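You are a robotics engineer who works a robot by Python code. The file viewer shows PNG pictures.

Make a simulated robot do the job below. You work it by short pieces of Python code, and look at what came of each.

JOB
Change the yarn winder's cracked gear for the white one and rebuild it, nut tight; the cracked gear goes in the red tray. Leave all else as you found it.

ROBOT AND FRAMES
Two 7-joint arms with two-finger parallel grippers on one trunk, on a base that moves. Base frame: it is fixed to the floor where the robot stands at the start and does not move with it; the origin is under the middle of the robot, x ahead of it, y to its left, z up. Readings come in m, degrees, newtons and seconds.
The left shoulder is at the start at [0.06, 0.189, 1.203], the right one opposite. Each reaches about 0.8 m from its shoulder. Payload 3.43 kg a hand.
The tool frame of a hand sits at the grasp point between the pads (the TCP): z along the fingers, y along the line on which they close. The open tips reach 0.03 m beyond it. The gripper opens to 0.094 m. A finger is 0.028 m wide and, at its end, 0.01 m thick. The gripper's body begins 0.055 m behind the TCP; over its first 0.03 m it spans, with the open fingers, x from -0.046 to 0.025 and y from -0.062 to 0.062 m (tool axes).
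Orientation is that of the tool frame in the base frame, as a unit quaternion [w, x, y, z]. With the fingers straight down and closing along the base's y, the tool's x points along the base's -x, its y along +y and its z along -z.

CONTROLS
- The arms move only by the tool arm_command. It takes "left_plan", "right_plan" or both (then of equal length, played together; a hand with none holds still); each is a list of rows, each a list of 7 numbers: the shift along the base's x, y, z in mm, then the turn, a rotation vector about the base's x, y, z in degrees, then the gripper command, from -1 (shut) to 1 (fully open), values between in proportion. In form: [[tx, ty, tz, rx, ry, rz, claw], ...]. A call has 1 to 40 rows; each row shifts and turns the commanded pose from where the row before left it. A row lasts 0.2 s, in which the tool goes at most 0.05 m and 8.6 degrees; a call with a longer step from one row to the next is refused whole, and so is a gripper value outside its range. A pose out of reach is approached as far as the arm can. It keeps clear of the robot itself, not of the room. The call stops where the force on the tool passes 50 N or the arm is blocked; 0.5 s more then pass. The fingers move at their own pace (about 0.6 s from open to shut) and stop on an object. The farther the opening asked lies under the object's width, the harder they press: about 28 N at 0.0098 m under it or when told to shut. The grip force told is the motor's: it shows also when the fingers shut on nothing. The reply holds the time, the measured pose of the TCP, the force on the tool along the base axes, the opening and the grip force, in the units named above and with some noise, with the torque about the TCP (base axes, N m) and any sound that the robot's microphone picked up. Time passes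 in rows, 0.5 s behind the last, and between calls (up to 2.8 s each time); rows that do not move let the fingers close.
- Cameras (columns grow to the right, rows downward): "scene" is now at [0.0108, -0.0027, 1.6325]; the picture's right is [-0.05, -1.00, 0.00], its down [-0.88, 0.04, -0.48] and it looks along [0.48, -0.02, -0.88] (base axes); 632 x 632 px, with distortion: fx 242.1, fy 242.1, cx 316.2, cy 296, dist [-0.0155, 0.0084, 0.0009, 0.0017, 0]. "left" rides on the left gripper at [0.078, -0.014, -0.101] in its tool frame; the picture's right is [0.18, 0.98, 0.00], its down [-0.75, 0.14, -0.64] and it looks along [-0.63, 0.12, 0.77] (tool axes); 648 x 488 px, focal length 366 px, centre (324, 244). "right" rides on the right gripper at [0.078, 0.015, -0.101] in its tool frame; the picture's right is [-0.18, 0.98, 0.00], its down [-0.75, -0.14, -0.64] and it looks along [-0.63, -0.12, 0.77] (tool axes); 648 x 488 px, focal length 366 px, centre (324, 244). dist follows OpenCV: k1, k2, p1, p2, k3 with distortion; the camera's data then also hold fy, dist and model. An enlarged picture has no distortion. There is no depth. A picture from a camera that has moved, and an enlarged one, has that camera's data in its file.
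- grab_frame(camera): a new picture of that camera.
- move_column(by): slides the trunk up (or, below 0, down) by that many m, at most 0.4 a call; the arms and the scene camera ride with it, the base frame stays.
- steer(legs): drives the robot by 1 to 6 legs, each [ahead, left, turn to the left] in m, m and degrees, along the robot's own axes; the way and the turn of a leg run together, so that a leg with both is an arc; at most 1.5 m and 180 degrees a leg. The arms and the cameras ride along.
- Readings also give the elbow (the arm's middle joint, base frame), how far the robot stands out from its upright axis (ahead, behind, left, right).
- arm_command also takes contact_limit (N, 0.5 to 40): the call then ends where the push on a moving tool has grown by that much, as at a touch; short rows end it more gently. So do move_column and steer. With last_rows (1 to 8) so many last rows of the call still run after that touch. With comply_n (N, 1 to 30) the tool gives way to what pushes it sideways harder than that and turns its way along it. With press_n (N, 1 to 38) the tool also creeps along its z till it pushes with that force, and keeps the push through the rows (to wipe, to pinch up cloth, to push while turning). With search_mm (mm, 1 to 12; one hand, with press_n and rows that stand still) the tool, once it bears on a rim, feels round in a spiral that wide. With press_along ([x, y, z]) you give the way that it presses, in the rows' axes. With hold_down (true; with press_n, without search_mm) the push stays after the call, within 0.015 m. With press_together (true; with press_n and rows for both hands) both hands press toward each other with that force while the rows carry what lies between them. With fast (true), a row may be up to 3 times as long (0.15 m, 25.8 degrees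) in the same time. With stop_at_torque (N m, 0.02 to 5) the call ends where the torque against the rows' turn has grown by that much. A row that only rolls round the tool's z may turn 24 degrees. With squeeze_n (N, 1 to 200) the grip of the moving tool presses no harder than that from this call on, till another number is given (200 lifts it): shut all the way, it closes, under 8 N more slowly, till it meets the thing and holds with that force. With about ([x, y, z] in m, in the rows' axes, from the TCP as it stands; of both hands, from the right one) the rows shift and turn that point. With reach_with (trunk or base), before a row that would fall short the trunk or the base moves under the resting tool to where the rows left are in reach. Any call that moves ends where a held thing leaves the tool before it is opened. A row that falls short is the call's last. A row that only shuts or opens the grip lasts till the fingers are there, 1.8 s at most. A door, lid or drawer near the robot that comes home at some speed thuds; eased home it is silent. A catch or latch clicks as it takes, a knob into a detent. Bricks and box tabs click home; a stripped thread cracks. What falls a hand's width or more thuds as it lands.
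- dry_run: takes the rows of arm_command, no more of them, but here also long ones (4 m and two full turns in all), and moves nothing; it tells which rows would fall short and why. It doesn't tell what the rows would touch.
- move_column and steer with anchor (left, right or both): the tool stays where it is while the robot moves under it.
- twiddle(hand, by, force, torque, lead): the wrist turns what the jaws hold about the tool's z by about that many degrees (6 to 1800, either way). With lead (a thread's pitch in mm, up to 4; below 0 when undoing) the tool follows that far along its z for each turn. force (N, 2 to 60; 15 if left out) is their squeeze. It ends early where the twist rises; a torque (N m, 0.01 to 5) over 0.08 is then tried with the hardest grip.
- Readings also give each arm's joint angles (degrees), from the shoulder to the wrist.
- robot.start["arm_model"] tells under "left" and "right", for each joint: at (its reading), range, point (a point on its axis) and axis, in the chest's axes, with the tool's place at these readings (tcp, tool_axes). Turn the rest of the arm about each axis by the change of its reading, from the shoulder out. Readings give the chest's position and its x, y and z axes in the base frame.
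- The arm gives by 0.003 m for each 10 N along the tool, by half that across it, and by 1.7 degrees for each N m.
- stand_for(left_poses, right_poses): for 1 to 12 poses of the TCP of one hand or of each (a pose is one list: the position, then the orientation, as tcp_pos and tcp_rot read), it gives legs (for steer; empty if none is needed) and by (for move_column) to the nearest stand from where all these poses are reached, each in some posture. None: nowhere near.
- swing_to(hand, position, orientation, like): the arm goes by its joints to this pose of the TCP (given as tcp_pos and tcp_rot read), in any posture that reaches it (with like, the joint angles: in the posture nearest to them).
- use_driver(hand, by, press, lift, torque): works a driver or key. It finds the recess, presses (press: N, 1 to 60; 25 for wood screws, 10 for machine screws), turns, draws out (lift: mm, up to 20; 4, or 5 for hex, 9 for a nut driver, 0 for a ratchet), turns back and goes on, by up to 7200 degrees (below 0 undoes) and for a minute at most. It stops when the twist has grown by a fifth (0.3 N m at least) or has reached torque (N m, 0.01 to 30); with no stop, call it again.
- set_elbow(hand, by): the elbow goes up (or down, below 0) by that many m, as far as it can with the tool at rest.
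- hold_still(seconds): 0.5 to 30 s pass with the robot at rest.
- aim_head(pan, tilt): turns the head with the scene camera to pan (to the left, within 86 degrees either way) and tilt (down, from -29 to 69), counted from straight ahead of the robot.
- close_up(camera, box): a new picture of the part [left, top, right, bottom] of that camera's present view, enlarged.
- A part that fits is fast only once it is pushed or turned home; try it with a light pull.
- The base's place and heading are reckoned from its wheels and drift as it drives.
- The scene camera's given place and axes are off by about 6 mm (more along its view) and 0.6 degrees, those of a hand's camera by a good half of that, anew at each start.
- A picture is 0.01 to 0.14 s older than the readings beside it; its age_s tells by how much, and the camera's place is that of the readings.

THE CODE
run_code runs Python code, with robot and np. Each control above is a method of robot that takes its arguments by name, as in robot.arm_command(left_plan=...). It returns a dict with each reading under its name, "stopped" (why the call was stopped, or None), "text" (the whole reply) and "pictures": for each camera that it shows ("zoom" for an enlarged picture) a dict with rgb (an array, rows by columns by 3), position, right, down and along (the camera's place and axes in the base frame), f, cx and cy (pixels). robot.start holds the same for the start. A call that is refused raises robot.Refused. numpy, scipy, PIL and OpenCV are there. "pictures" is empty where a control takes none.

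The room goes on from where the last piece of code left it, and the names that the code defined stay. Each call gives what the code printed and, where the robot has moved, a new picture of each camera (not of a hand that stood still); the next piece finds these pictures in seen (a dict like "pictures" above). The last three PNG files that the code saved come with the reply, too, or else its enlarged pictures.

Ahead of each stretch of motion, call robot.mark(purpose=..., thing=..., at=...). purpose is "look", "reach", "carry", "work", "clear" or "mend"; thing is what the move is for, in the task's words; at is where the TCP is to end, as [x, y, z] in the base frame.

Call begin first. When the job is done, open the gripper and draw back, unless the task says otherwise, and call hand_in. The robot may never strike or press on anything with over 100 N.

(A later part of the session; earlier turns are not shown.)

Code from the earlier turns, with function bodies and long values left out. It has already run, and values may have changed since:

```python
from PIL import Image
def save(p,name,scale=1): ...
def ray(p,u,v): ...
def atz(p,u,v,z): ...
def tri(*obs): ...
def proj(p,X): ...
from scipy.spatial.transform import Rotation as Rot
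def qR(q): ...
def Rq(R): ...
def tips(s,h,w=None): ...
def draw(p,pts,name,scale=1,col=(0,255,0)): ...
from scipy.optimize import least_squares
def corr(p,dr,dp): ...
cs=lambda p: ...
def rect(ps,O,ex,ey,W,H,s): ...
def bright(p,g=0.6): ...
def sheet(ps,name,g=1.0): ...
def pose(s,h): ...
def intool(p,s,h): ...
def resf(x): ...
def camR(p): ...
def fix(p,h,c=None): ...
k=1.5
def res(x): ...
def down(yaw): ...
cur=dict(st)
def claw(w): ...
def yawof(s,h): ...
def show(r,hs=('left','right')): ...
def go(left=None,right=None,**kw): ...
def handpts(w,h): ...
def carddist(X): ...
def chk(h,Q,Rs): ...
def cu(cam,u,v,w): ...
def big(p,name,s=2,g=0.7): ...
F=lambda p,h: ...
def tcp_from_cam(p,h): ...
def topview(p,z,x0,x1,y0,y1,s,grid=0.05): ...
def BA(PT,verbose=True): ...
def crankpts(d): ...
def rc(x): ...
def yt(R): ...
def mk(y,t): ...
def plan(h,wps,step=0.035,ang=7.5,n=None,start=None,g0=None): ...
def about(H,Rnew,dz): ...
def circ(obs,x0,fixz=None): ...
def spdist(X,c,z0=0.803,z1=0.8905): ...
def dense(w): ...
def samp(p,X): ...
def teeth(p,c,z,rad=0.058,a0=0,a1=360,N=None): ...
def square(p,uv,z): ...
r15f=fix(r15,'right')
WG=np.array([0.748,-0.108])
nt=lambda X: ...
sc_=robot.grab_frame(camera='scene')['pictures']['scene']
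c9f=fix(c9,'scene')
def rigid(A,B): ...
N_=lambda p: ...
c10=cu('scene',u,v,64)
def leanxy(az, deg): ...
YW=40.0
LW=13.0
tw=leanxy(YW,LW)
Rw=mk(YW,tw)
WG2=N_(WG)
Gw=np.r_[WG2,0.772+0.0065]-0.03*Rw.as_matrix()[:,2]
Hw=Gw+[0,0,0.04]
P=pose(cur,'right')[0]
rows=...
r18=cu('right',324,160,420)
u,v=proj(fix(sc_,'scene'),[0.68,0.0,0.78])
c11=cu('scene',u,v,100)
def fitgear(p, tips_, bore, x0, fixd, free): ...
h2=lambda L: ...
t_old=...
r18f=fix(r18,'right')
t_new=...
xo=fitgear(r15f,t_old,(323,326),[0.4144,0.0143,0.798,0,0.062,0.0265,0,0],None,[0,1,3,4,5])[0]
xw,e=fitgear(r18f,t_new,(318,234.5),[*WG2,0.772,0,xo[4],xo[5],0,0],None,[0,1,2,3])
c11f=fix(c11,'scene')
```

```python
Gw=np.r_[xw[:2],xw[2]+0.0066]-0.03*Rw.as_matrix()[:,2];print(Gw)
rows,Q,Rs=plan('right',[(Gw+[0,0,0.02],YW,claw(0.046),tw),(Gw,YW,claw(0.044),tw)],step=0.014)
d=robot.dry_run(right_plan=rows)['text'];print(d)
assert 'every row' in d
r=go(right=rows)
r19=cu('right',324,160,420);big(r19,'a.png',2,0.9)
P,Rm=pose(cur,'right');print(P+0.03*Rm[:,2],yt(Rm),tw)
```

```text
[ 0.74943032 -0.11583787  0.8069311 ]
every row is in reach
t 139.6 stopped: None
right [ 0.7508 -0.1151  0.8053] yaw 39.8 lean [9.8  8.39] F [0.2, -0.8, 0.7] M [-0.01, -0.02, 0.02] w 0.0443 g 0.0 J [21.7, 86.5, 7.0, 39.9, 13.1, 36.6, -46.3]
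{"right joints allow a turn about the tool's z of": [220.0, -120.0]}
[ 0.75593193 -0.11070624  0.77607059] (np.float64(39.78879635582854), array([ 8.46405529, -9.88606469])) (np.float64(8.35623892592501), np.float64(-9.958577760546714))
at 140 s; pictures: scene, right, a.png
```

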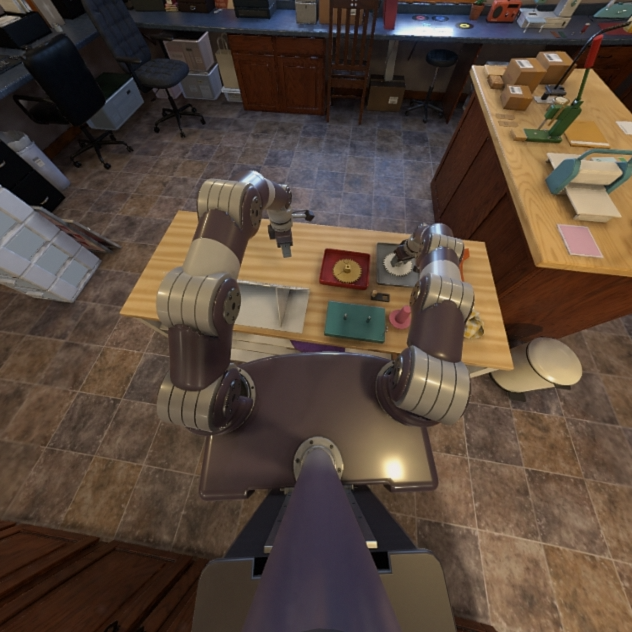

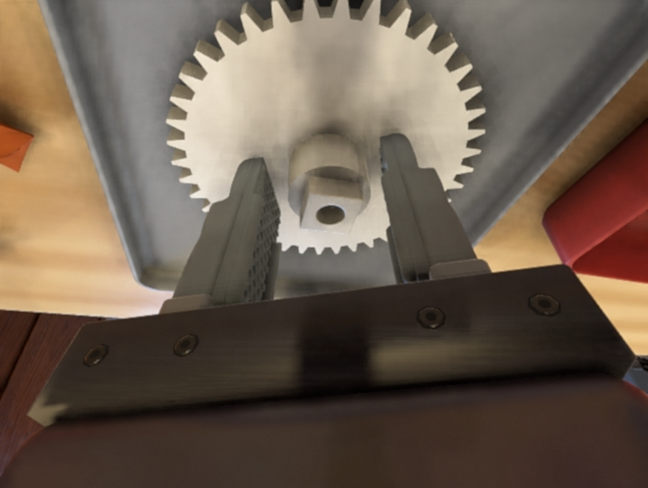

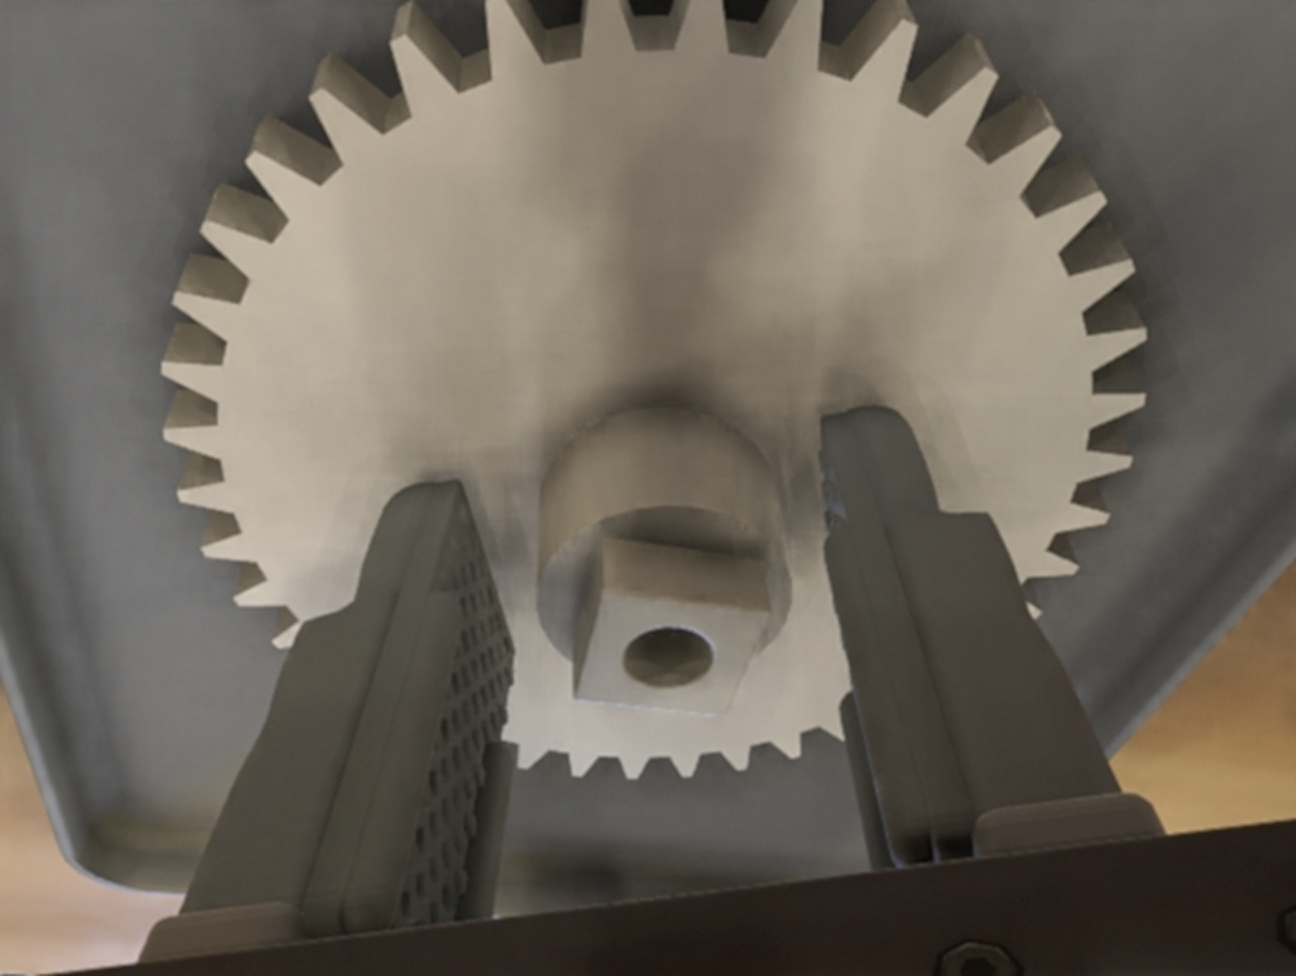

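```python
r=go(right=[[0,0,0.3,0,0,0,-1],[0,0,0,0,0,0,-1]])
assert 0.028<r['right_gripper_width']<0.034
WGG=dict(cur);r20=cu('right',324,160,420)
P,Rm=pose(cur,'right');y0,t0=yt(Rm)
off=P-np.r_[xw[:2],xw[2]];print(off)
POST2=np.array([0.4146,0.0118])
dR=Rot.from_euler('z',-2.0,degrees=True);Rp=dR*Rot.from_matrix(Rm);yp,tp=yt(Rp);offp=dR.apply(off)
Hp=np.r_[POST2,0.8346+0.008+0.009]+offp;print(Hp,yp,tp)
rows,Q,Rs=plan('right',[(P+[-0.002,0,0.022],y0,-1,t0),([0.68,-0.085,0.868],y0,-1,t0),([0.50,-0.025,0.894],yp,-1,tp),(Hp,yp,-1,tp)],step=0.032)
d=robot.dry_run(right_plan=rows)['text'];print(len(rows),d)
assert 'every row' in d
robot.mark(purpose='carry',thing='white gear',at=[float(Hp[0]),float(Hp[1]),0.832])
r=go(right=rows)
r21=cu('right',324,160,420);big(r21,'a.png',2,0.9)
u,v=proj(fix(sc_,'scene'),[0.43,-0.02,0.81]);c12=cu('scene',u,v,70);big(c12,'b.png',1.5,0.8)
```

```text
t 140.4 stopped: None
right [ 0.7493 -0.1152  0.8062] yaw 39.8 lean [9.91 8.43] F [-0.4, -0.2, 0.0] M [-0.04, -0.01, 0.01] w 0.0292 g 27.9 J [21.8, 86.2, 7.3, 40.2, 13.5, 36.3, -46.8]
{"right joints allow a turn about the tool's z of": [220.0, -120.0]}
[-0.0053 -0.0037  0.0351]
[0.4091741  0.00828722 0.8867    ] 37.78879635582854 [  8.14859626 -10.28401558]
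16 every row is in reach
t 144.4 stopped: None
right [0.4088 0.0071 0.8865] yaw 37.7 lean [10.42  7.89] F [0.4, 0.8, -1.3] M [-0.02, 0.01, -0.03] w 0.0292 g 28.5 J [-14.0, -3.4, 87.6, 82.8, 59.3, -0.5, -58.1]
{"right joints allow a turn about the tool's z of": [330.0, -330.0]}
at 144 s; pictures: scene, right, a.png, b.png
```

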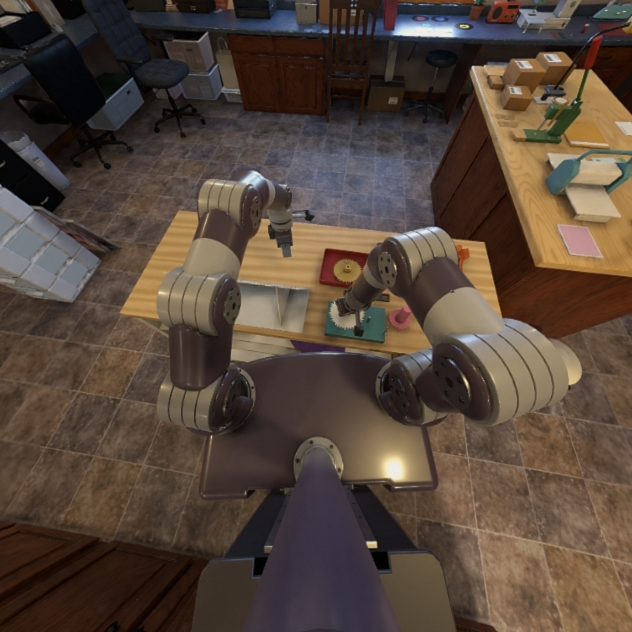

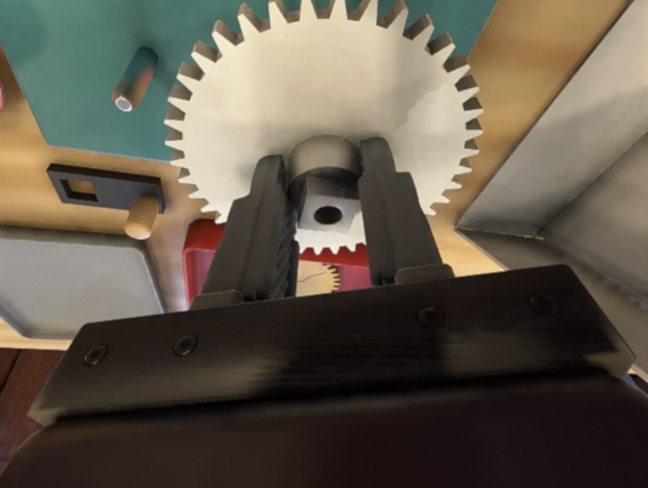

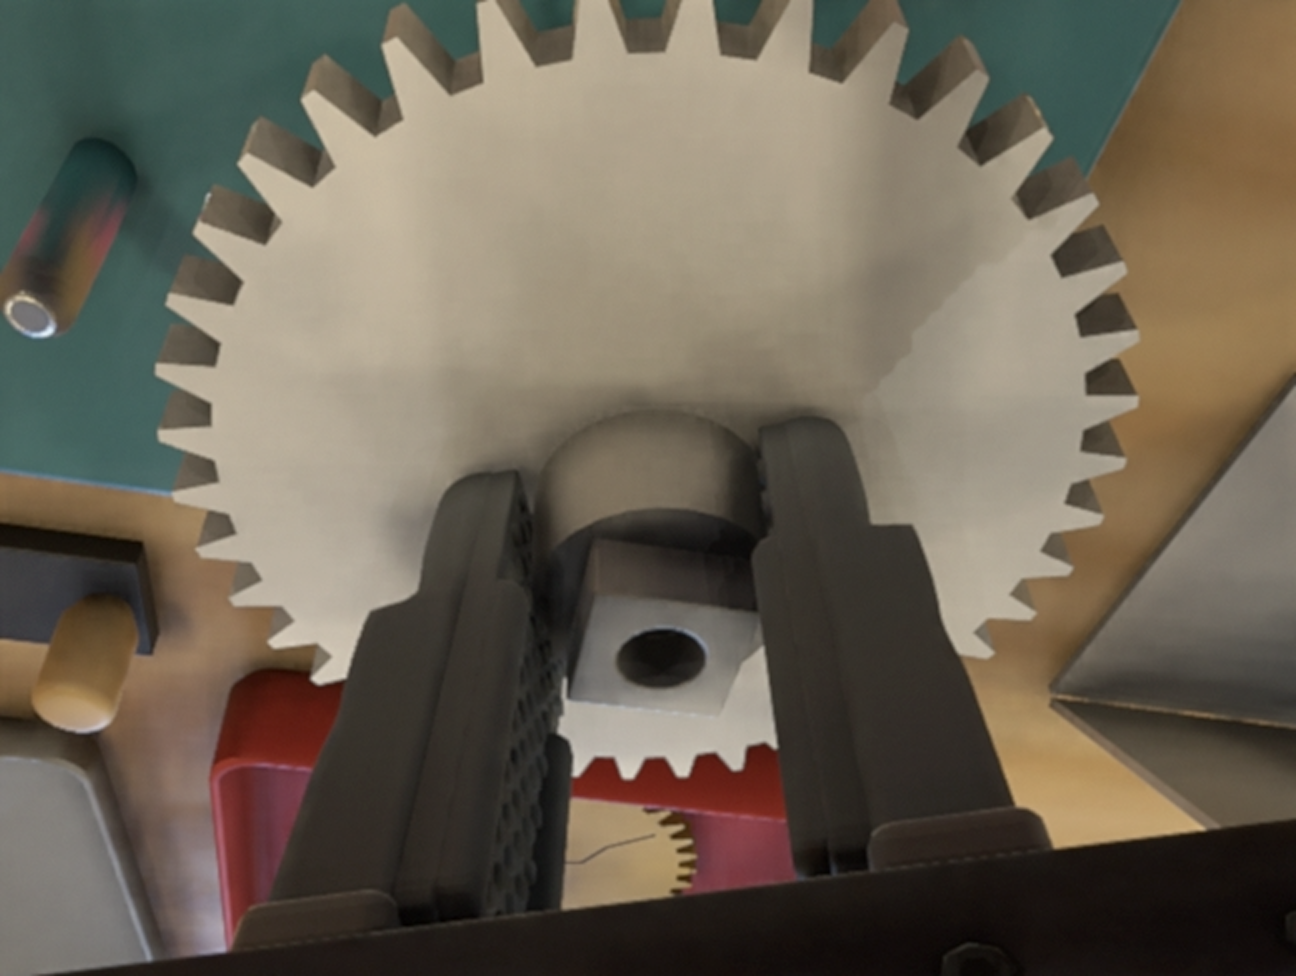

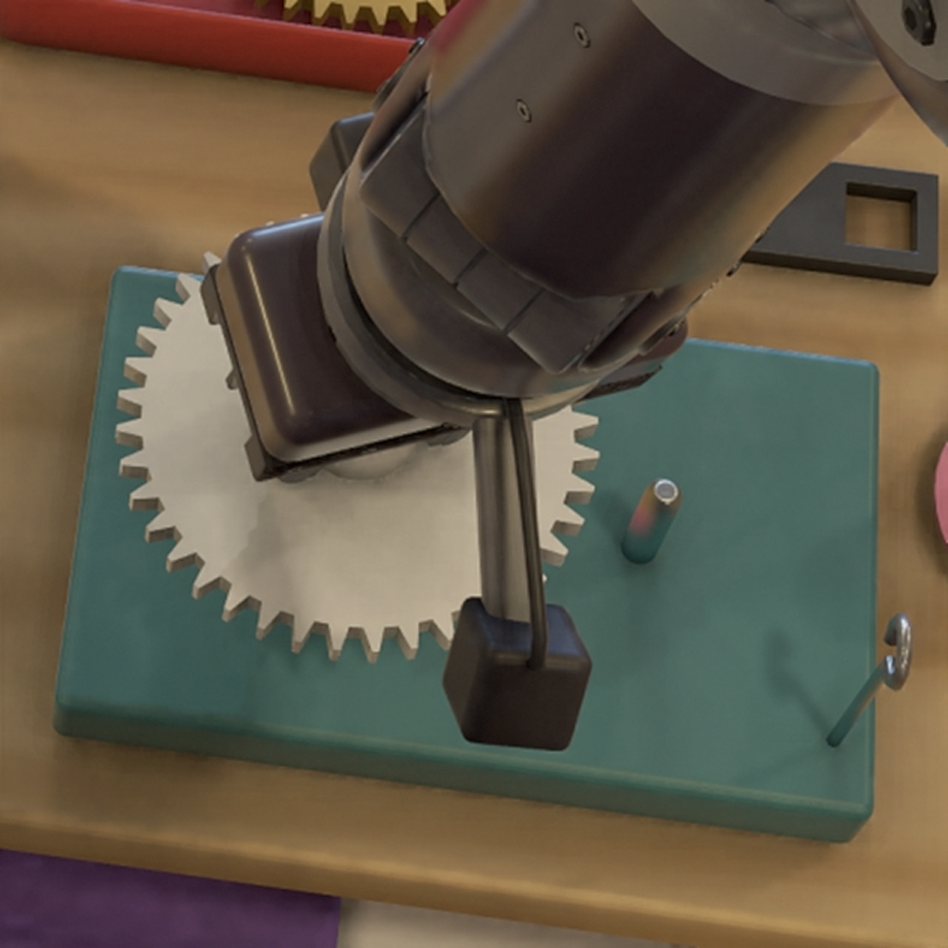

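```python
r21f=fix(r21,'right');c12f=fix(c12,'scene')
t21=h2([(385,42),(303,97),(239,163),(194,233),(167,302),(157,370),(159,436),(174,496),(198,552),(231,602),(270,645),(314,682),(628,777),(682,775),(736,769),(988,655),(1033,615),(1071,571),(1101,519),(1124,463),(1137,402),(1137,337),(1125,271),(1097,204),(1051,140),(987,80),(906,28)])
xg,e=fitgear(r21f,t21,(330.5,329),[*POST2,0.8516,0,xo[4],xo[5],0,0],None,[0,1,2,3,6,7]);print('gear',xg,e)
rp=cu('right',135,80,110);big(rp,'a.png',1.5,0.8)
P2,e=tri((r21f,31/2,316/2),(c12f,667/k,490/k));print('post2',P2,e)
for z in(0.826,0.828,0.83): print(z,atz(r21f,31/2,316/2,z).round(4),atz(c12f,667/k,490/k,z).round(4),atz(c9f,681/k,436/k,z).round(4))
c10f=fix(c10,'scene');print('stud by scene',atz(c10f,344/k,429/k,0.8346).round(4),'post2 by scene',atz(c10f,689/k,480/k,P2[2]).round(4))
ts=[(u/k,v/k) for u,v in[(155,306),(137,335),(124,366),(118,398),(117,431),(120,464),(130,497),(146,529),(167,559),(193,586),(224,610),(258,629),(294,643),(333,651),(372,653),(411,649),(599,421),(599,456),(594,491),(584,523),(567,553)]]
print('gear by scene',fitgear(c12f,ts,None,[*POST2,xg[2],0,xo[4],xo[5],0,0],None,[0,1,3]))
print(robot.dry_run(right_plan=[[0,0,-5,0,0,0,-1]]*11)['text'])
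```

```text
gear [ 0.413   0.0108  0.853  -3.2369  0.0619  0.0262 -0.1537  0.2991] 0.81
post2 [ 0.4349 -0.0684  0.8317] [0.0004, 0.0004]
0.826 [ 0.4397 -0.0693  0.826 ] [ 0.4374 -0.0691  0.826 ] [ 0.4368 -0.0667  0.826 ]
0.828 [ 0.4381 -0.0689  0.828 ] [ 0.4365 -0.069   0.828 ] [ 0.4357 -0.0666  0.828 ]
0.83 [ 0.4365 -0.0685  0.83  ] [ 0.4355 -0.0689  0.83  ] [ 0.4346 -0.0664  0.83  ]
stud by scene [0.4139 0.0121 0.8346] post2 by scene [ 0.4341 -0.0684  0.8317]
gear by scene (array([ 0.411 ,  0.0115,  0.853 , -3.6201,  0.0619,  0.0262,  0.    ,
        0.    ]), 1.15)
every row is in reach
at 144 s; pictures: scene, a.png
```

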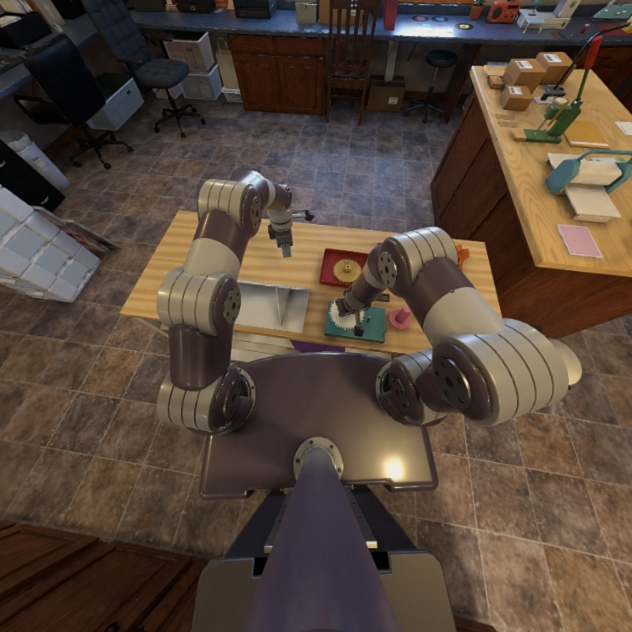

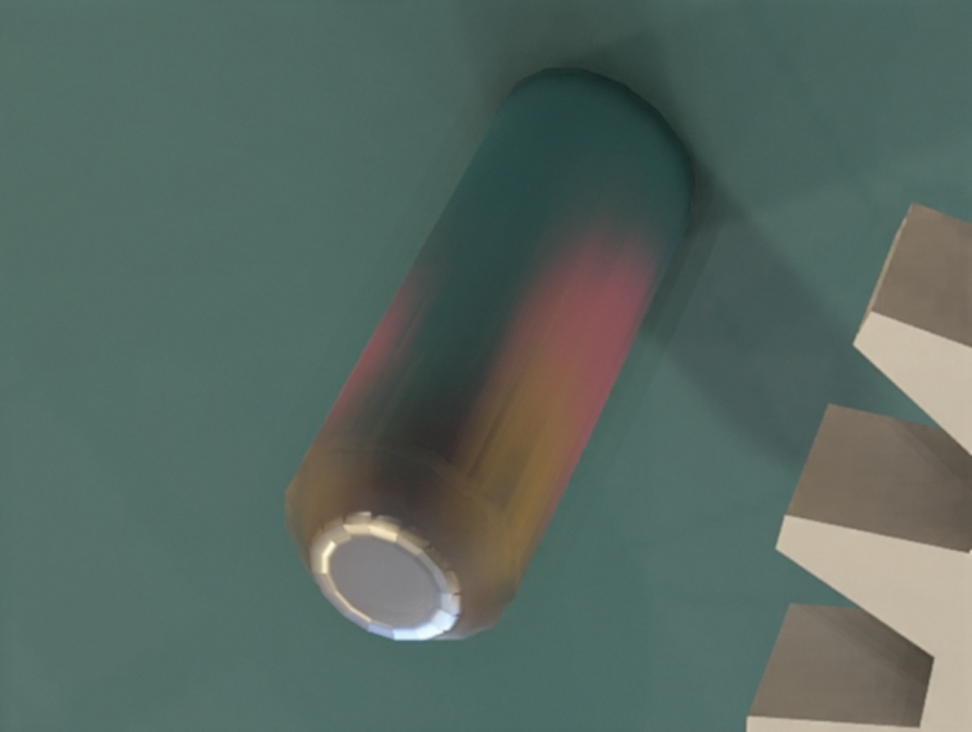

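```python
robot.mark(purpose='work',thing='white gear',at=[0.4102,0.0083,0.832])
r=go(right=[[1.0,0.9,-4,0,0,0,-1],[0.3,0.3,-4,0,0,0,-1]]+[[0,0,-3,0,0,0,-1]]*6+[[0,0,-4,0,0,0,-1]]*6+[[0,0,-1.5,0,0,0,-1]]*6,contact_limit=6)
r22=cu('right',324,160,420);big(r22,'a.png',2,0.9)
```

```text
t 148.0 stopped: stopped in row 15 (right hand): the force on the tool changed by as much as was asked; the commanded pose now lies on the row's line, as far along as the tool got
right [0.4118 0.0087 0.8405] yaw 37.2 lean [10.66  7.55] F [1.7, 1.0, 0.0] M [0.04, -0.03, -0.02] w 0.0292 g 28.2 J [-14.2, 2.5, 94.8, 71.0, 27.7, -2.0, -25.9]
{"right joints allow a turn about the tool's z of": [200.0, -190.0], 'stopped in row 15 (right hand)': "the force on the tool changed by as much as was asked; the commanded pose now lies on the row's line, as far along as the tool got"}
at 148 s; pictures: scene, right, a.png
```

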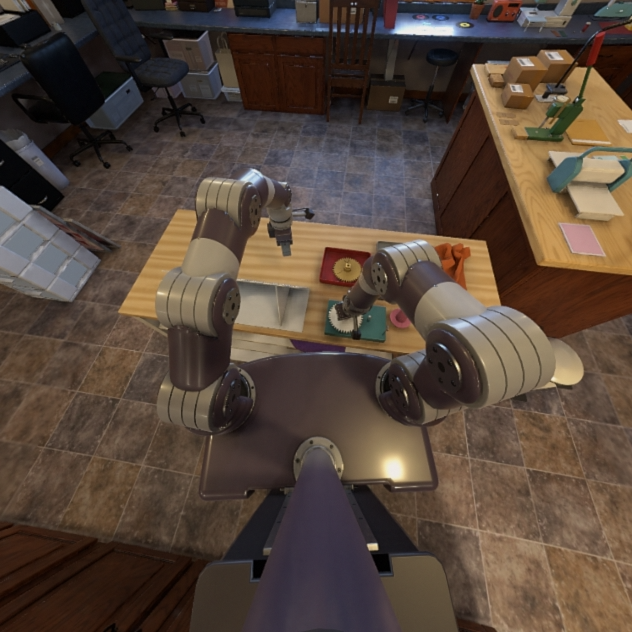

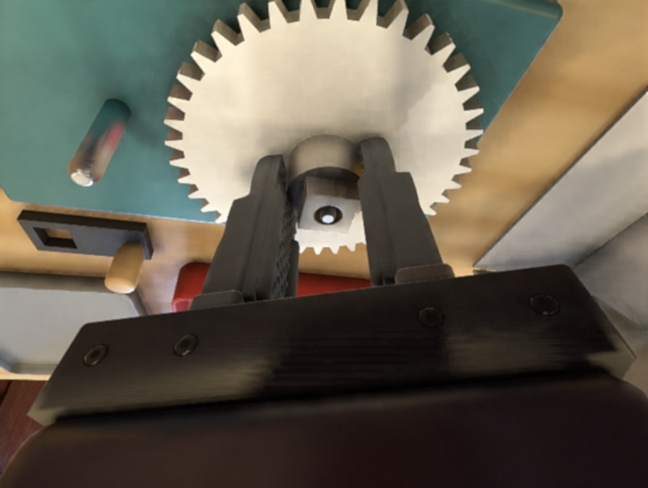

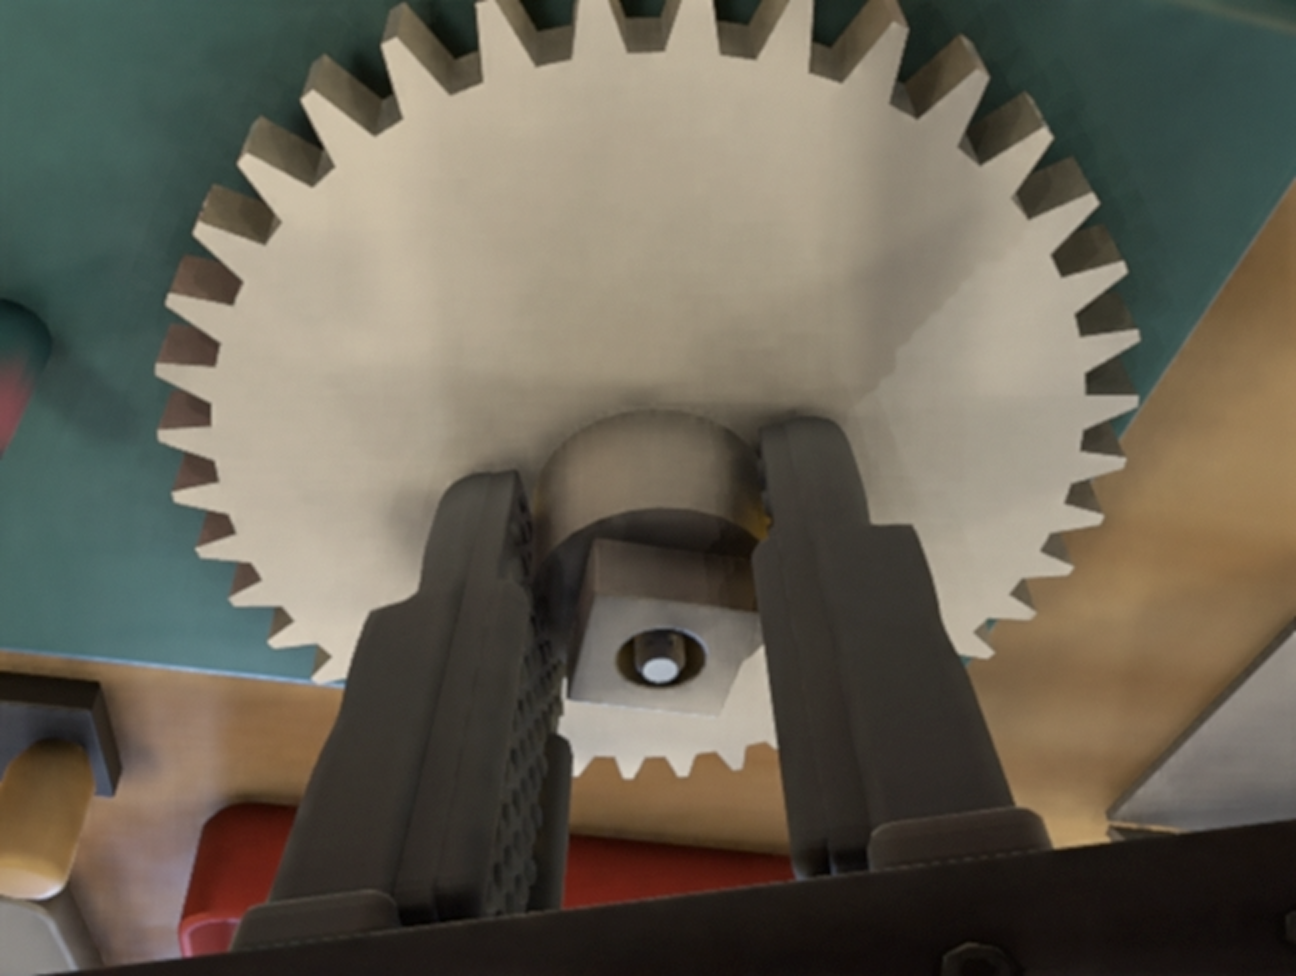

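```python
print(r['text'])
c13=cu('scene',u,v,70);c13f=fix(c13,'scene');r22f=fix(r22,'right')
Image.fromarray(np.hstack([topview(c12f,0.789,0.32,0.55,-0.17,0.12,2200,0.05),topview(c13f,0.789,0.32,0.55,-0.17,0.12,2200,0.05)])).save('a.png')
print('gear',fitgear(r22f,t21,(330.5,329),[*POST2,0.807,0,xo[4],xo[5],0,0],None,[0,1,2,3,6,7]))
print('stud',atz(r22f,659/2,669/2,0.8346),'post2',atz(fix(seen['right'],'right'),82,179,0.8317))
print(robot.dry_run(right_plan=[[0,0,-2,0,0,0,-1]]*6)['text'])
```

```text
t: 148.0
left_tcp_pos: [0.5069, 0.2788, 0.9765]
left_tcp_rot: [0.003, 0.873, -0.489, -0.003]
left_contact_force: [-0.4, 0.5, -0.1]
left_moment: [0.01, -0.02, -0.03]
left_gripper_width: 0.0253
left_grip_force: 27.5
left_joint angles: [-12.1, 46.4, 19.4, 65.6, -0.1, 48.8, 108.7]
left_elbow: [0.2868, 0.227, 1.3371]
right_tcp_pos: [0.4118, 0.0087, 0.8405]
right_tcp_rot: [0.11, -0.317, 0.942, 0.033]
right_contact_force: [1.7, 1.0, 0.0]
right_moment: [0.04, -0.03, -0.02]
right_gripper_width: 0.0292
right_grip_force: 28.2
right_joint angles: [-14.2, 2.5, 94.8, 71.0, 27.7, -2.0, -25.9]
right_elbow: [0.3005, -0.0737, 1.298]
right joints allow a turn about the tool's z of: [200.0, -190.0]
trunk travel left (down, up): [-0.766, 0.224]
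robot x, y, heading: [0.0423, -0.0286, 25.0]
stands out: [0.601, 0.252, 0.266, 0.269]
chest position: [0.0457, -0.029, 1.1938]
chest axes: [[0.9066, 0.4219, -0.0021], [-0.4219, 0.9066, 0.0002], [0.002, 0.0007, 1.0]]
head pan, tilt: [-2.6, 61.2]
stopped in row 15 (right hand): the force on the tool changed by as much as was asked; the commanded pose now lies on the row's line, as far along as the tool got
gear (array([ 4.1530e-01,  1.3300e-02,  8.0580e-01, -3.6961e+00,  6.1900e-02,
        2.6200e-02, -3.0280e-01, -1.8000e-03]), 0.81)
stud [0.41435828 0.01259109 0.8346    ] post2 [ 0.43300891 -0.06599138  0.8317    ]
every row is in reach
at 148 s; pictures: scene, a.png
```

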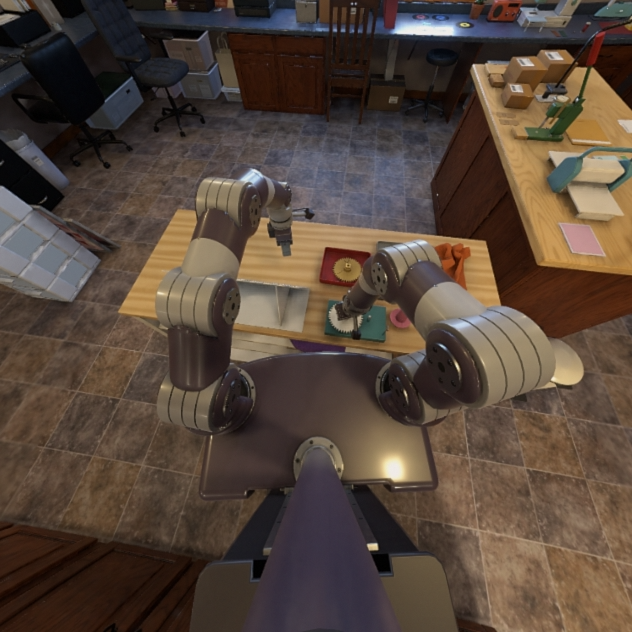

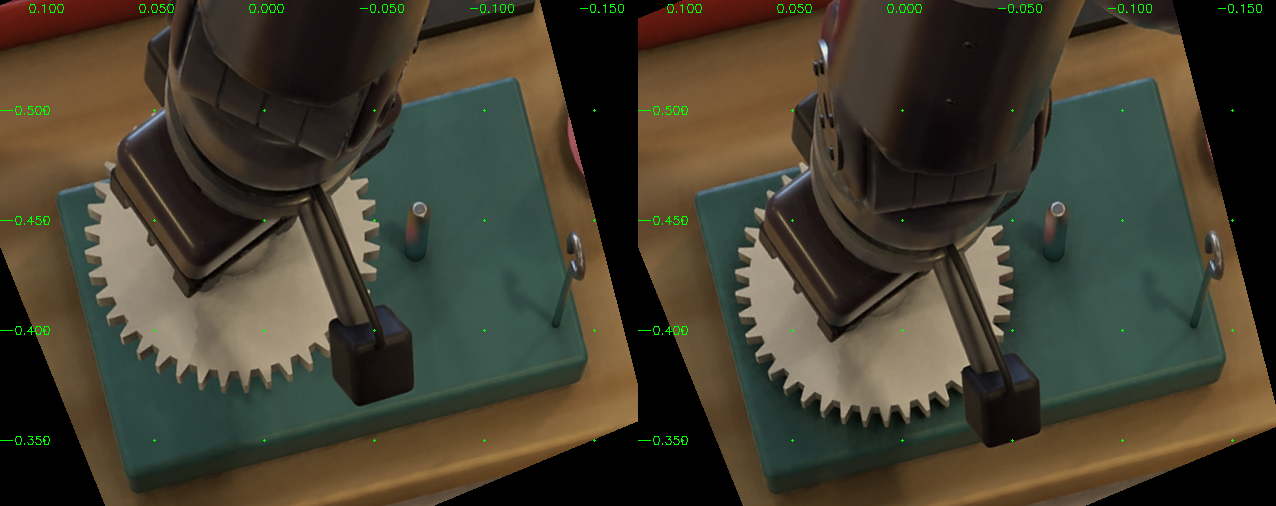

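```python
r=go(right=[[0,0,-1.5,0,0,0,-1]]*9,contact_limit=7)
print(r['chest position'])
r23=cu('right',324,160,420);big(r23,'a.png',2,0.9)
print('gear',fitgear(fix(r23,'right'),t21,(330.5,329),[*POST2,0.80,0,xo[4],xo[5],0,0],None,[0,1,2,3,6,7]))
```

```text
t 150.1 stopped: stopped in row 8 (right hand): the force on the tool changed by as much as was asked; the commanded pose now lies on the row's line, as far along as the tool got
right [0.4124 0.0082 0.8308] yaw 37.7 lean [10.55  8.17] F [1.8, 0.9, -0.3] M [-0.02, -0.04, 0.01] w 0.0292 g 28.0 J [-13.6, 6.5, 94.0, 69.6, 3.0, -3.6, -2.1]
{"right joints allow a turn about the tool's z of": [200.0, -180.0], 'stopped in row 8 (right hand)': "the force on the tool changed by as much as was asked; the commanded pose now lies on the row's line, as far along as the tool got"}
[0.0452, -0.0295, 1.1975]
gear (array([ 0.4158,  0.0125,  0.7966, -3.2163,  0.0619,  0.0262,  0.1114,
        0.3184]), 0.81)
at 150 s; pictures: scene, right, a.png
```

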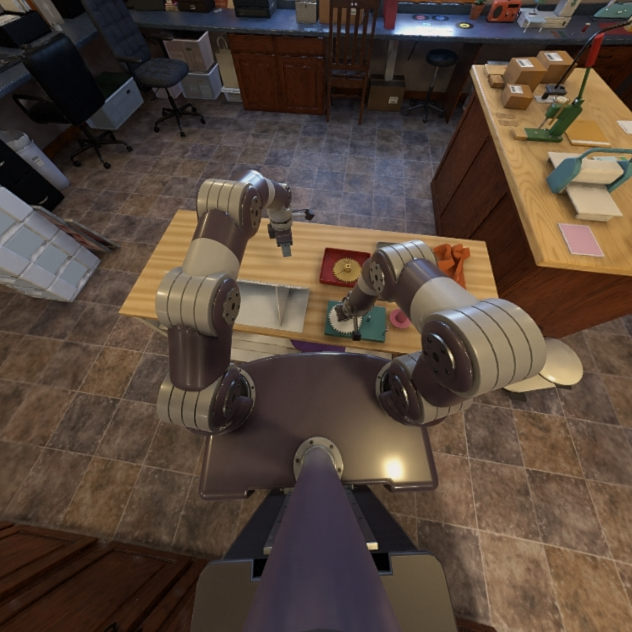

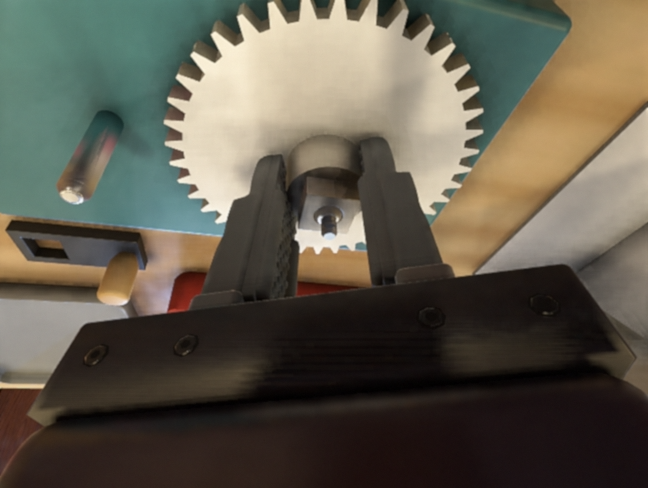

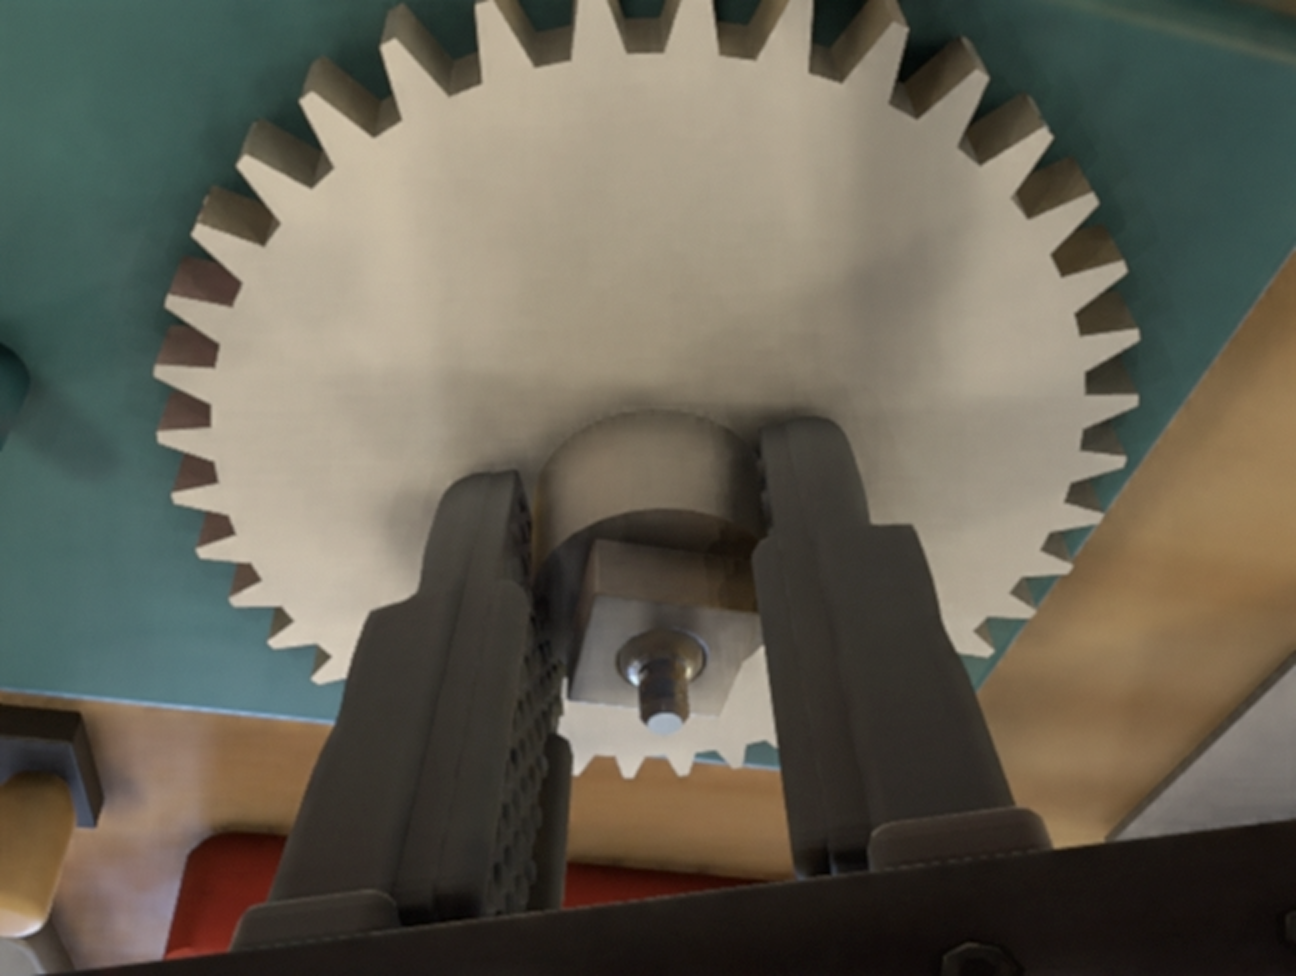

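```python
robot.mark(purpose='clear',thing='white gear',at=[0.411,0.007,0.885])
r=go(right=[[0,0,0,0,0,0,claw(0.048)]])
SPk=N_(np.array([0.5033,-0.1785]));print(SPk)
ob=[(c11f,u/k,v/k) for u,v in[(801,875),(880,875),(841,843),(841,907)]];print('top by scene',circ(ob,[*SPk,0.8597,0.013],0.8597))
SPk=SPk+[-0.0008,0.0005]
P,Rm=pose(cur,'right');y0,t0=yt(Rm)
rows,Q,Rs=plan('right',[(P+[-0.001,-0.001,0.04],y0,claw(0.05),t0),([0.44,-0.04,0.908],55,claw(0.06),t0*0.55),([SPk[0]-0.006,SPk[1]+0.012,0.912],100,claw(0.064)),([SPk[0],SPk[1],0.875],105,claw(0.062)),([SPk[0],SPk[1],0.8195],105,claw(0.054))],step=0.028)
print(len(rows),[round(float(spdist(q[:3]+R.apply(dense((q[4]+1)*0.047)),SPk,z1=0.8597)),3) for q,R in zip(Q,Rs)])
d=robot.dry_run(right_plan=rows)['text'];print(d);assert 'every row' in d
robot.mark(purpose='reach',thing='spindle',at=[float(SPk[0]),float(SPk[1]),0.8195])
r=go(right=rows)
r24=cu('right',324,160,380);big(r24,'a.png')
u,v=proj(fix(sc_,'scene'),[0.42,-0.01,0.81]);c14=cu('scene',u,v,54);big(c14,'b.png',1.5,0.9)
```

```text
t 150.7 stopped: None
right [0.4099 0.0087 0.8314] yaw 37.7 lean [10.41  8.24] F [0.8, 0.3, 0.0] M [-0.01, -0.04, -0.01] w 0.0483 g 0.1 J [-13.8, 6.5, 94.0, 69.8, 3.3, -3.7, -2.3]
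{'left_mean force': [-0.37, -0.24, -0.88], 'right_mean force': [0.4, 0.37, -0.04], "right joints allow a turn about the tool's z of": [200.0, -180.0]}
[ 0.50380545 -0.18106408]
top by scene (array([ 0.5011, -0.1794,  0.8597,  0.0138]), array([ 0.7,  0.7, -0.7, -0.7,  0. ]))
18 [0.156, 0.157, 0.158, 0.156, 0.142, 0.116, 0.096, 0.078, 0.061, 0.046, 0.035, 0.027, 0.026, 0.027, 0.018, 0.013, 0.01, 0.008, 0.007]
right hand would fall short: row 12 (row 12: joint 5 at its end (1 is at the shoulder); short by 0.015 m and 5.0 degrees; another posture of the arm reaches the last pose; with reach_with the robot looks for a place from which the rows are in reach)
Traceback (most recent call last):
  File "code56", line 10, in <module>
    d=robot.dry_run(right_plan=rows)['text'];print(d);assert 'every row' in d
                                                             ^^^^^^^^^^^^^^^^
AssertionError
at 151 s; pictures: scene, right
```

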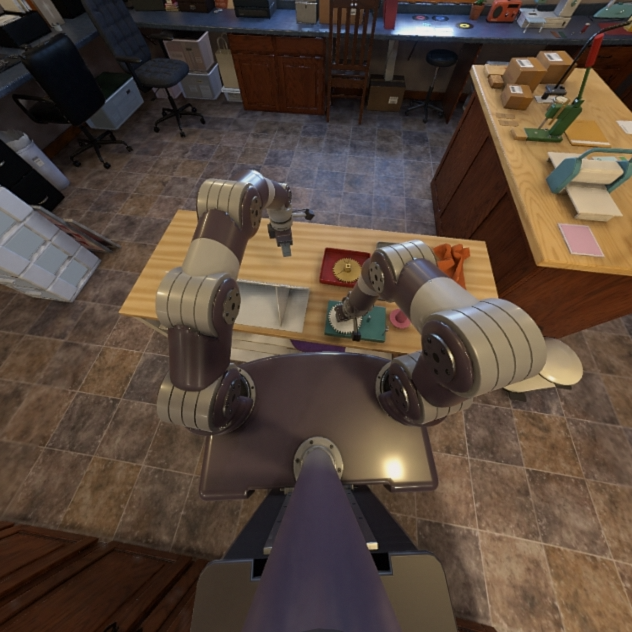

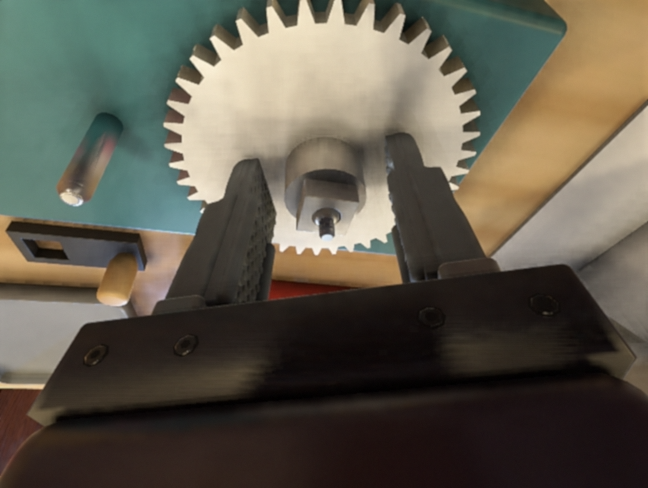

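```python
SPk=np.array([0.503,-0.1803])
P,Rm=pose(cur,'right');y0,t0=yt(Rm)
rows,Q,Rs=plan('right',[(P+[0.0025,0.002,0.022],y0,claw(0.05),t0*0.5),(P+[0.006,0.005,0.052],y0+4,claw(0.052)),([0.45,-0.05,0.91],62,claw(0.06)),([SPk[0]-0.006,SPk[1]+0.012,0.912],100,claw(0.064)),([SPk[0],SPk[1],0.875],105,claw(0.062)),([SPk[0],SPk[1],0.8195],105,claw(0.054))],step=0.028,ang=6.5)
print(len(rows),[round(float(spdist(q[:3]+R.apply(dense((q[4]+1)*0.047)),SPk,z1=0.8597)),3) for q,R in zip(Q,Rs)])
d=robot.dry_run(right_plan=rows)['text'];print(d)
print(np.round(np.c_[Q[:,:4],Q[:,5:]],3))
```

```text
18 [0.156, 0.156, 0.156, 0.158, 0.156, 0.136, 0.11, 0.089, 0.071, 0.055, 0.041, 0.03, 0.026, 0.026, 0.021, 0.014, 0.01, 0.008, 0.007]
right hand would fall short: row 8, 11, 13 (row 8: joint 7 at its end (1 is at the shoulder); short by 0.011 m and 3.0 degrees; another posture of the arm reaches the last pose; with reach_with the robot looks for a place from which the rows are in reach)
[[ 4.10000e-01  9.00000e-03  8.31000e-01  3.77090e+01  8.32100e+00
  -1.05070e+01]
 [ 4.10000e-01  9.00000e-03  8.36000e-01  3.77090e+01  7.35300e+00
  -9.28500e+00]
 [ 4.12000e-01  1.00000e-02  8.51000e-01  3.77090e+01  4.61000e+00
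  -5.82200e+00]
 [ 4.14000e-01  1.30000e-02  8.75000e-01  3.98890e+01  7.74000e-01
  -9.77000e-01]
 [ 4.19000e-01  1.10000e-02  8.90000e-01  4.41690e+01  0.00000e+00
   0.00000e+00]
 [ 4.29000e-01 -7.00000e-03  9.00000e-01  4.99370e+01  0.00000e+00
   0.00000e+00]
 [ 4.41000e-01 -3.10000e-02  9.07000e-01  5.64870e+01  0.00000e+00
   0.00000e+00]
 [ 4.51000e-01 -5.20000e-02  9.10000e-01  6.27650e+01  0.00000e+00
   0.00000e+00]
 [ 4.60000e-01 -7.20000e-02  9.11000e-01  6.90080e+01  0.00000e+00
   0.00000e+00]
 [ 4.68000e-01 -9.30000e-02  9.11000e-01  7.55420e+01  0.00000e+00
   0.00000e+00]
 [ 4.76000e-01 -1.14000e-01  9.12000e-01  8.20780e+01  0.00000e+00
   0.00000e+00]
 [ 4.83000e-01 -1.34000e-01  9.12000e-01  8.83290e+01  0.00000e+00
   0.00000e+00]
 [ 4.90000e-01 -1.51000e-01  9.12000e-01  9.40080e+01  0.00000e+00
   0.00000e+00]
 [ 4.96000e-01 -1.65000e-01  9.12000e-01  9.88270e+01  0.00000e+00
   0.00000e+00]
 [ 5.01000e-01 -1.76000e-01  9.00000e-01  1.03045e+02  0.00000e+00
   0.00000e+00]
 [ 5.03000e-01 -1.80000e-01  8.71000e-01  1.05000e+02  0.00000e+00
   0.00000e+00]
 [ 5.03000e-01 -1.80000e-01  8.45000e-01  1.05000e+02  0.00000e+00
   0.00000e+00]
 [ 5.03000e-01 -1.80000e-01  8.26000e-01  1.05000e+02  0.00000e+00
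   0.00000e+00]
 [ 5.03000e-01 -1.80000e-01  8.20000e-01  1.05000e+02  0.00000e+00
   0.00000e+00]]
at 151 s; pictures: scene
```

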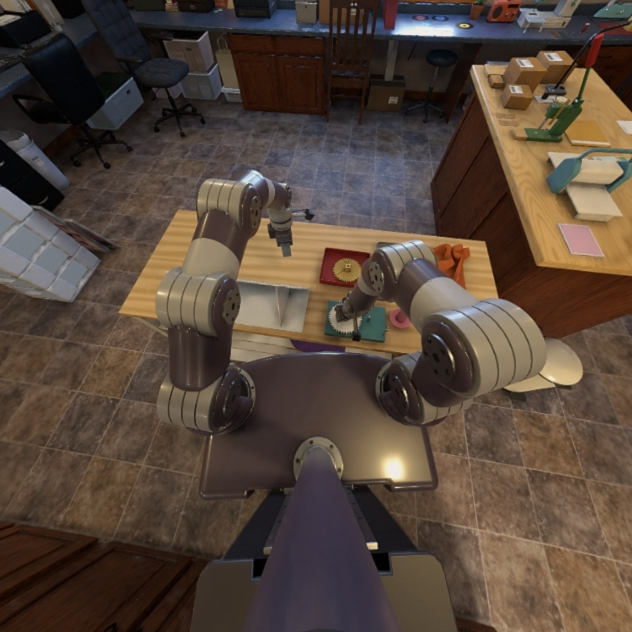

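```python
d=robot.dry_run(right_plan=rows);print({k_:v for k_,v in d.items() if k_!='pictures'})
az=np.radians(38.8);lat=np.array([np.cos(az),np.sin(az)])   # rotation axis along the arm plane = sideways lean
def mkpath(l1,l2,f1,dz1,fw=0):
    return plan('right',[(P+[0.005*(1-f1),0.004*(1-f1),dz1],y0,claw(0.05),t0*f1+lat*l1),(P+[0.006+fw*0.78,0.005+fw*0.63,0.052],y0+4,claw(0.052),lat*l2),([0.45+fw*0.5,-0.05,0.91],62,claw(0.06)),([SPk[0]-0.006,SPk[1]+0.012,0.912],100,claw(0.064)),([SPk[0],SPk[1],0.875],105,claw(0.062)),([SPk[0],SPk[1],0.8195],105,claw(0.054))],step=0.028,ang=6.5)
for f1,dz1 in((0.5,0.022),(0.3,0.012)):
  for l1 in(-1.0,-0.5,0,0.5,1.0):
    rr_,Q,Rs=mkpath(l1,l1/2,f1,dz1);print(f1,dz1,l1,robot.dry_run(right_plan=rr_)['text'][:100])
```

```text
{'stopped': None, 'text': 'right hand would fall short: row 8, 11, 13 (row 8: joint 7 at its end (1 is at the shoulder); short by 0.011 m and 3.0 degrees; another posture of the arm reaches the last pose; with reach_with the robot looks for a place from which the rows are in reach)', 'right hand would fall short': 'row 8, 11, 13 (row 8: joint 7 at its end (1 is at the shoulder); short by 0.011 m and 3.0 degrees; another posture of the arm reaches the last pose; with reach_with the robot looks for a place from which the rows are in reach)'}
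0.5 0.022 -1.0 right hand would fall short: row 8, 11, 13 (row 8: joint 7 at its end (1 is at the shoulder); short 
0.5 0.022 -0.5 right hand would fall short: row 8, 11, 13 (row 8: joint 7 at its end (1 is at the shoulder); short 
0.5 0.022 0 right hand would fall short: row 8, 11, 13 (row 8: joint 7 at its end (1 is at the shoulder); short 
0.5 0.022 0.5 every row is in reach
0.5 0.022 1.0 every row is in reach
0.3 0.012 -1.0 right hand would fall short: row 9, 12, 14 (row 9: joint 7 at its end (1 is at the shoulder); short 
0.3 0.012 -0.5 right hand would fall short: row 9, 12, 14 (row 9: joint 7 at its end (1 is at the shoulder); short 
0.3 0.012 0 right hand would fall short: row 9, 12, 14 (row 9: joint 7 at its end (1 is at the shoulder); short 
0.3 0.012 0.5 every row is in reach
0.3 0.012 1.0 every row is in reach
at 151 s; pictures: scene
```

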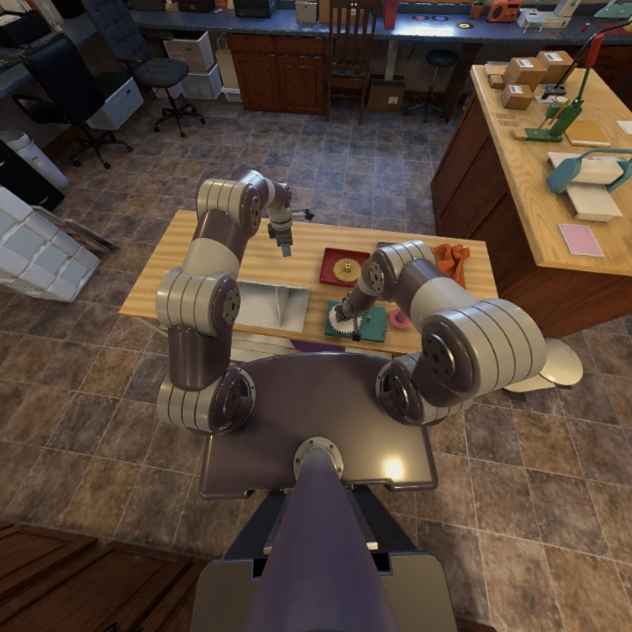

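```python
ext=[[0,0,30,0,0,0,0]]+[[35,0,0,0,0,0,0]]*5
for f1,dz1 in((0.5,0.022),(0.3,0.012)):
  for l1 in(0.15,0.3,0.5,0.7,1.0,1.4,2.0):
    rr_,Q,Rs=mkpath(l1,l1/2,f1,dz1);print(f1,dz1,l1,robot.dry_run(right_plan=rr_+ext)['text'][:100])
print(cur['right_joint angles'],cur['chest axes'])
```

```text
0.5 0.022 0.15 right hand would fall short: row 8, 11, 13 (row 8: joint 7 at its end (1 is at the shoulder); short 
0.5 0.022 0.3 every row is in reach
0.5 0.022 0.5 every row is in reach
0.5 0.022 0.7 every row is in reach
0.5 0.022 1.0 every row is in reach
0.5 0.022 1.4 every row is in reach
0.5 0.022 2.0 right hand would fall short: row 6 (row 6: the arm can't take that pose from this posture; short by 
0.3 0.012 0.15 right hand would fall short: row 7, 12, 14 (row 7: the arm can't take that pose from this posture; s
0.3 0.012 0.3 every row is in reach
0.3 0.012 0.5 every row is in reach
0.3 0.012 0.7 every row is in reach
0.3 0.012 1.0 every row is in reach
0.3 0.012 1.4 every row is in reach
0.3 0.012 2.0 right hand would fall short: row 7, 14 (row 7: the arm can't take that pose from this posture; short
[-13.8, 6.5, 94.0, 69.8, 3.3, -3.7, -2.3] [[0.9066, 0.4219, -0.0018], [-0.4219, 0.9066, 0.0001], [0.0016, 0.0007, 1.0]]
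at 151 s; pictures: scene
```

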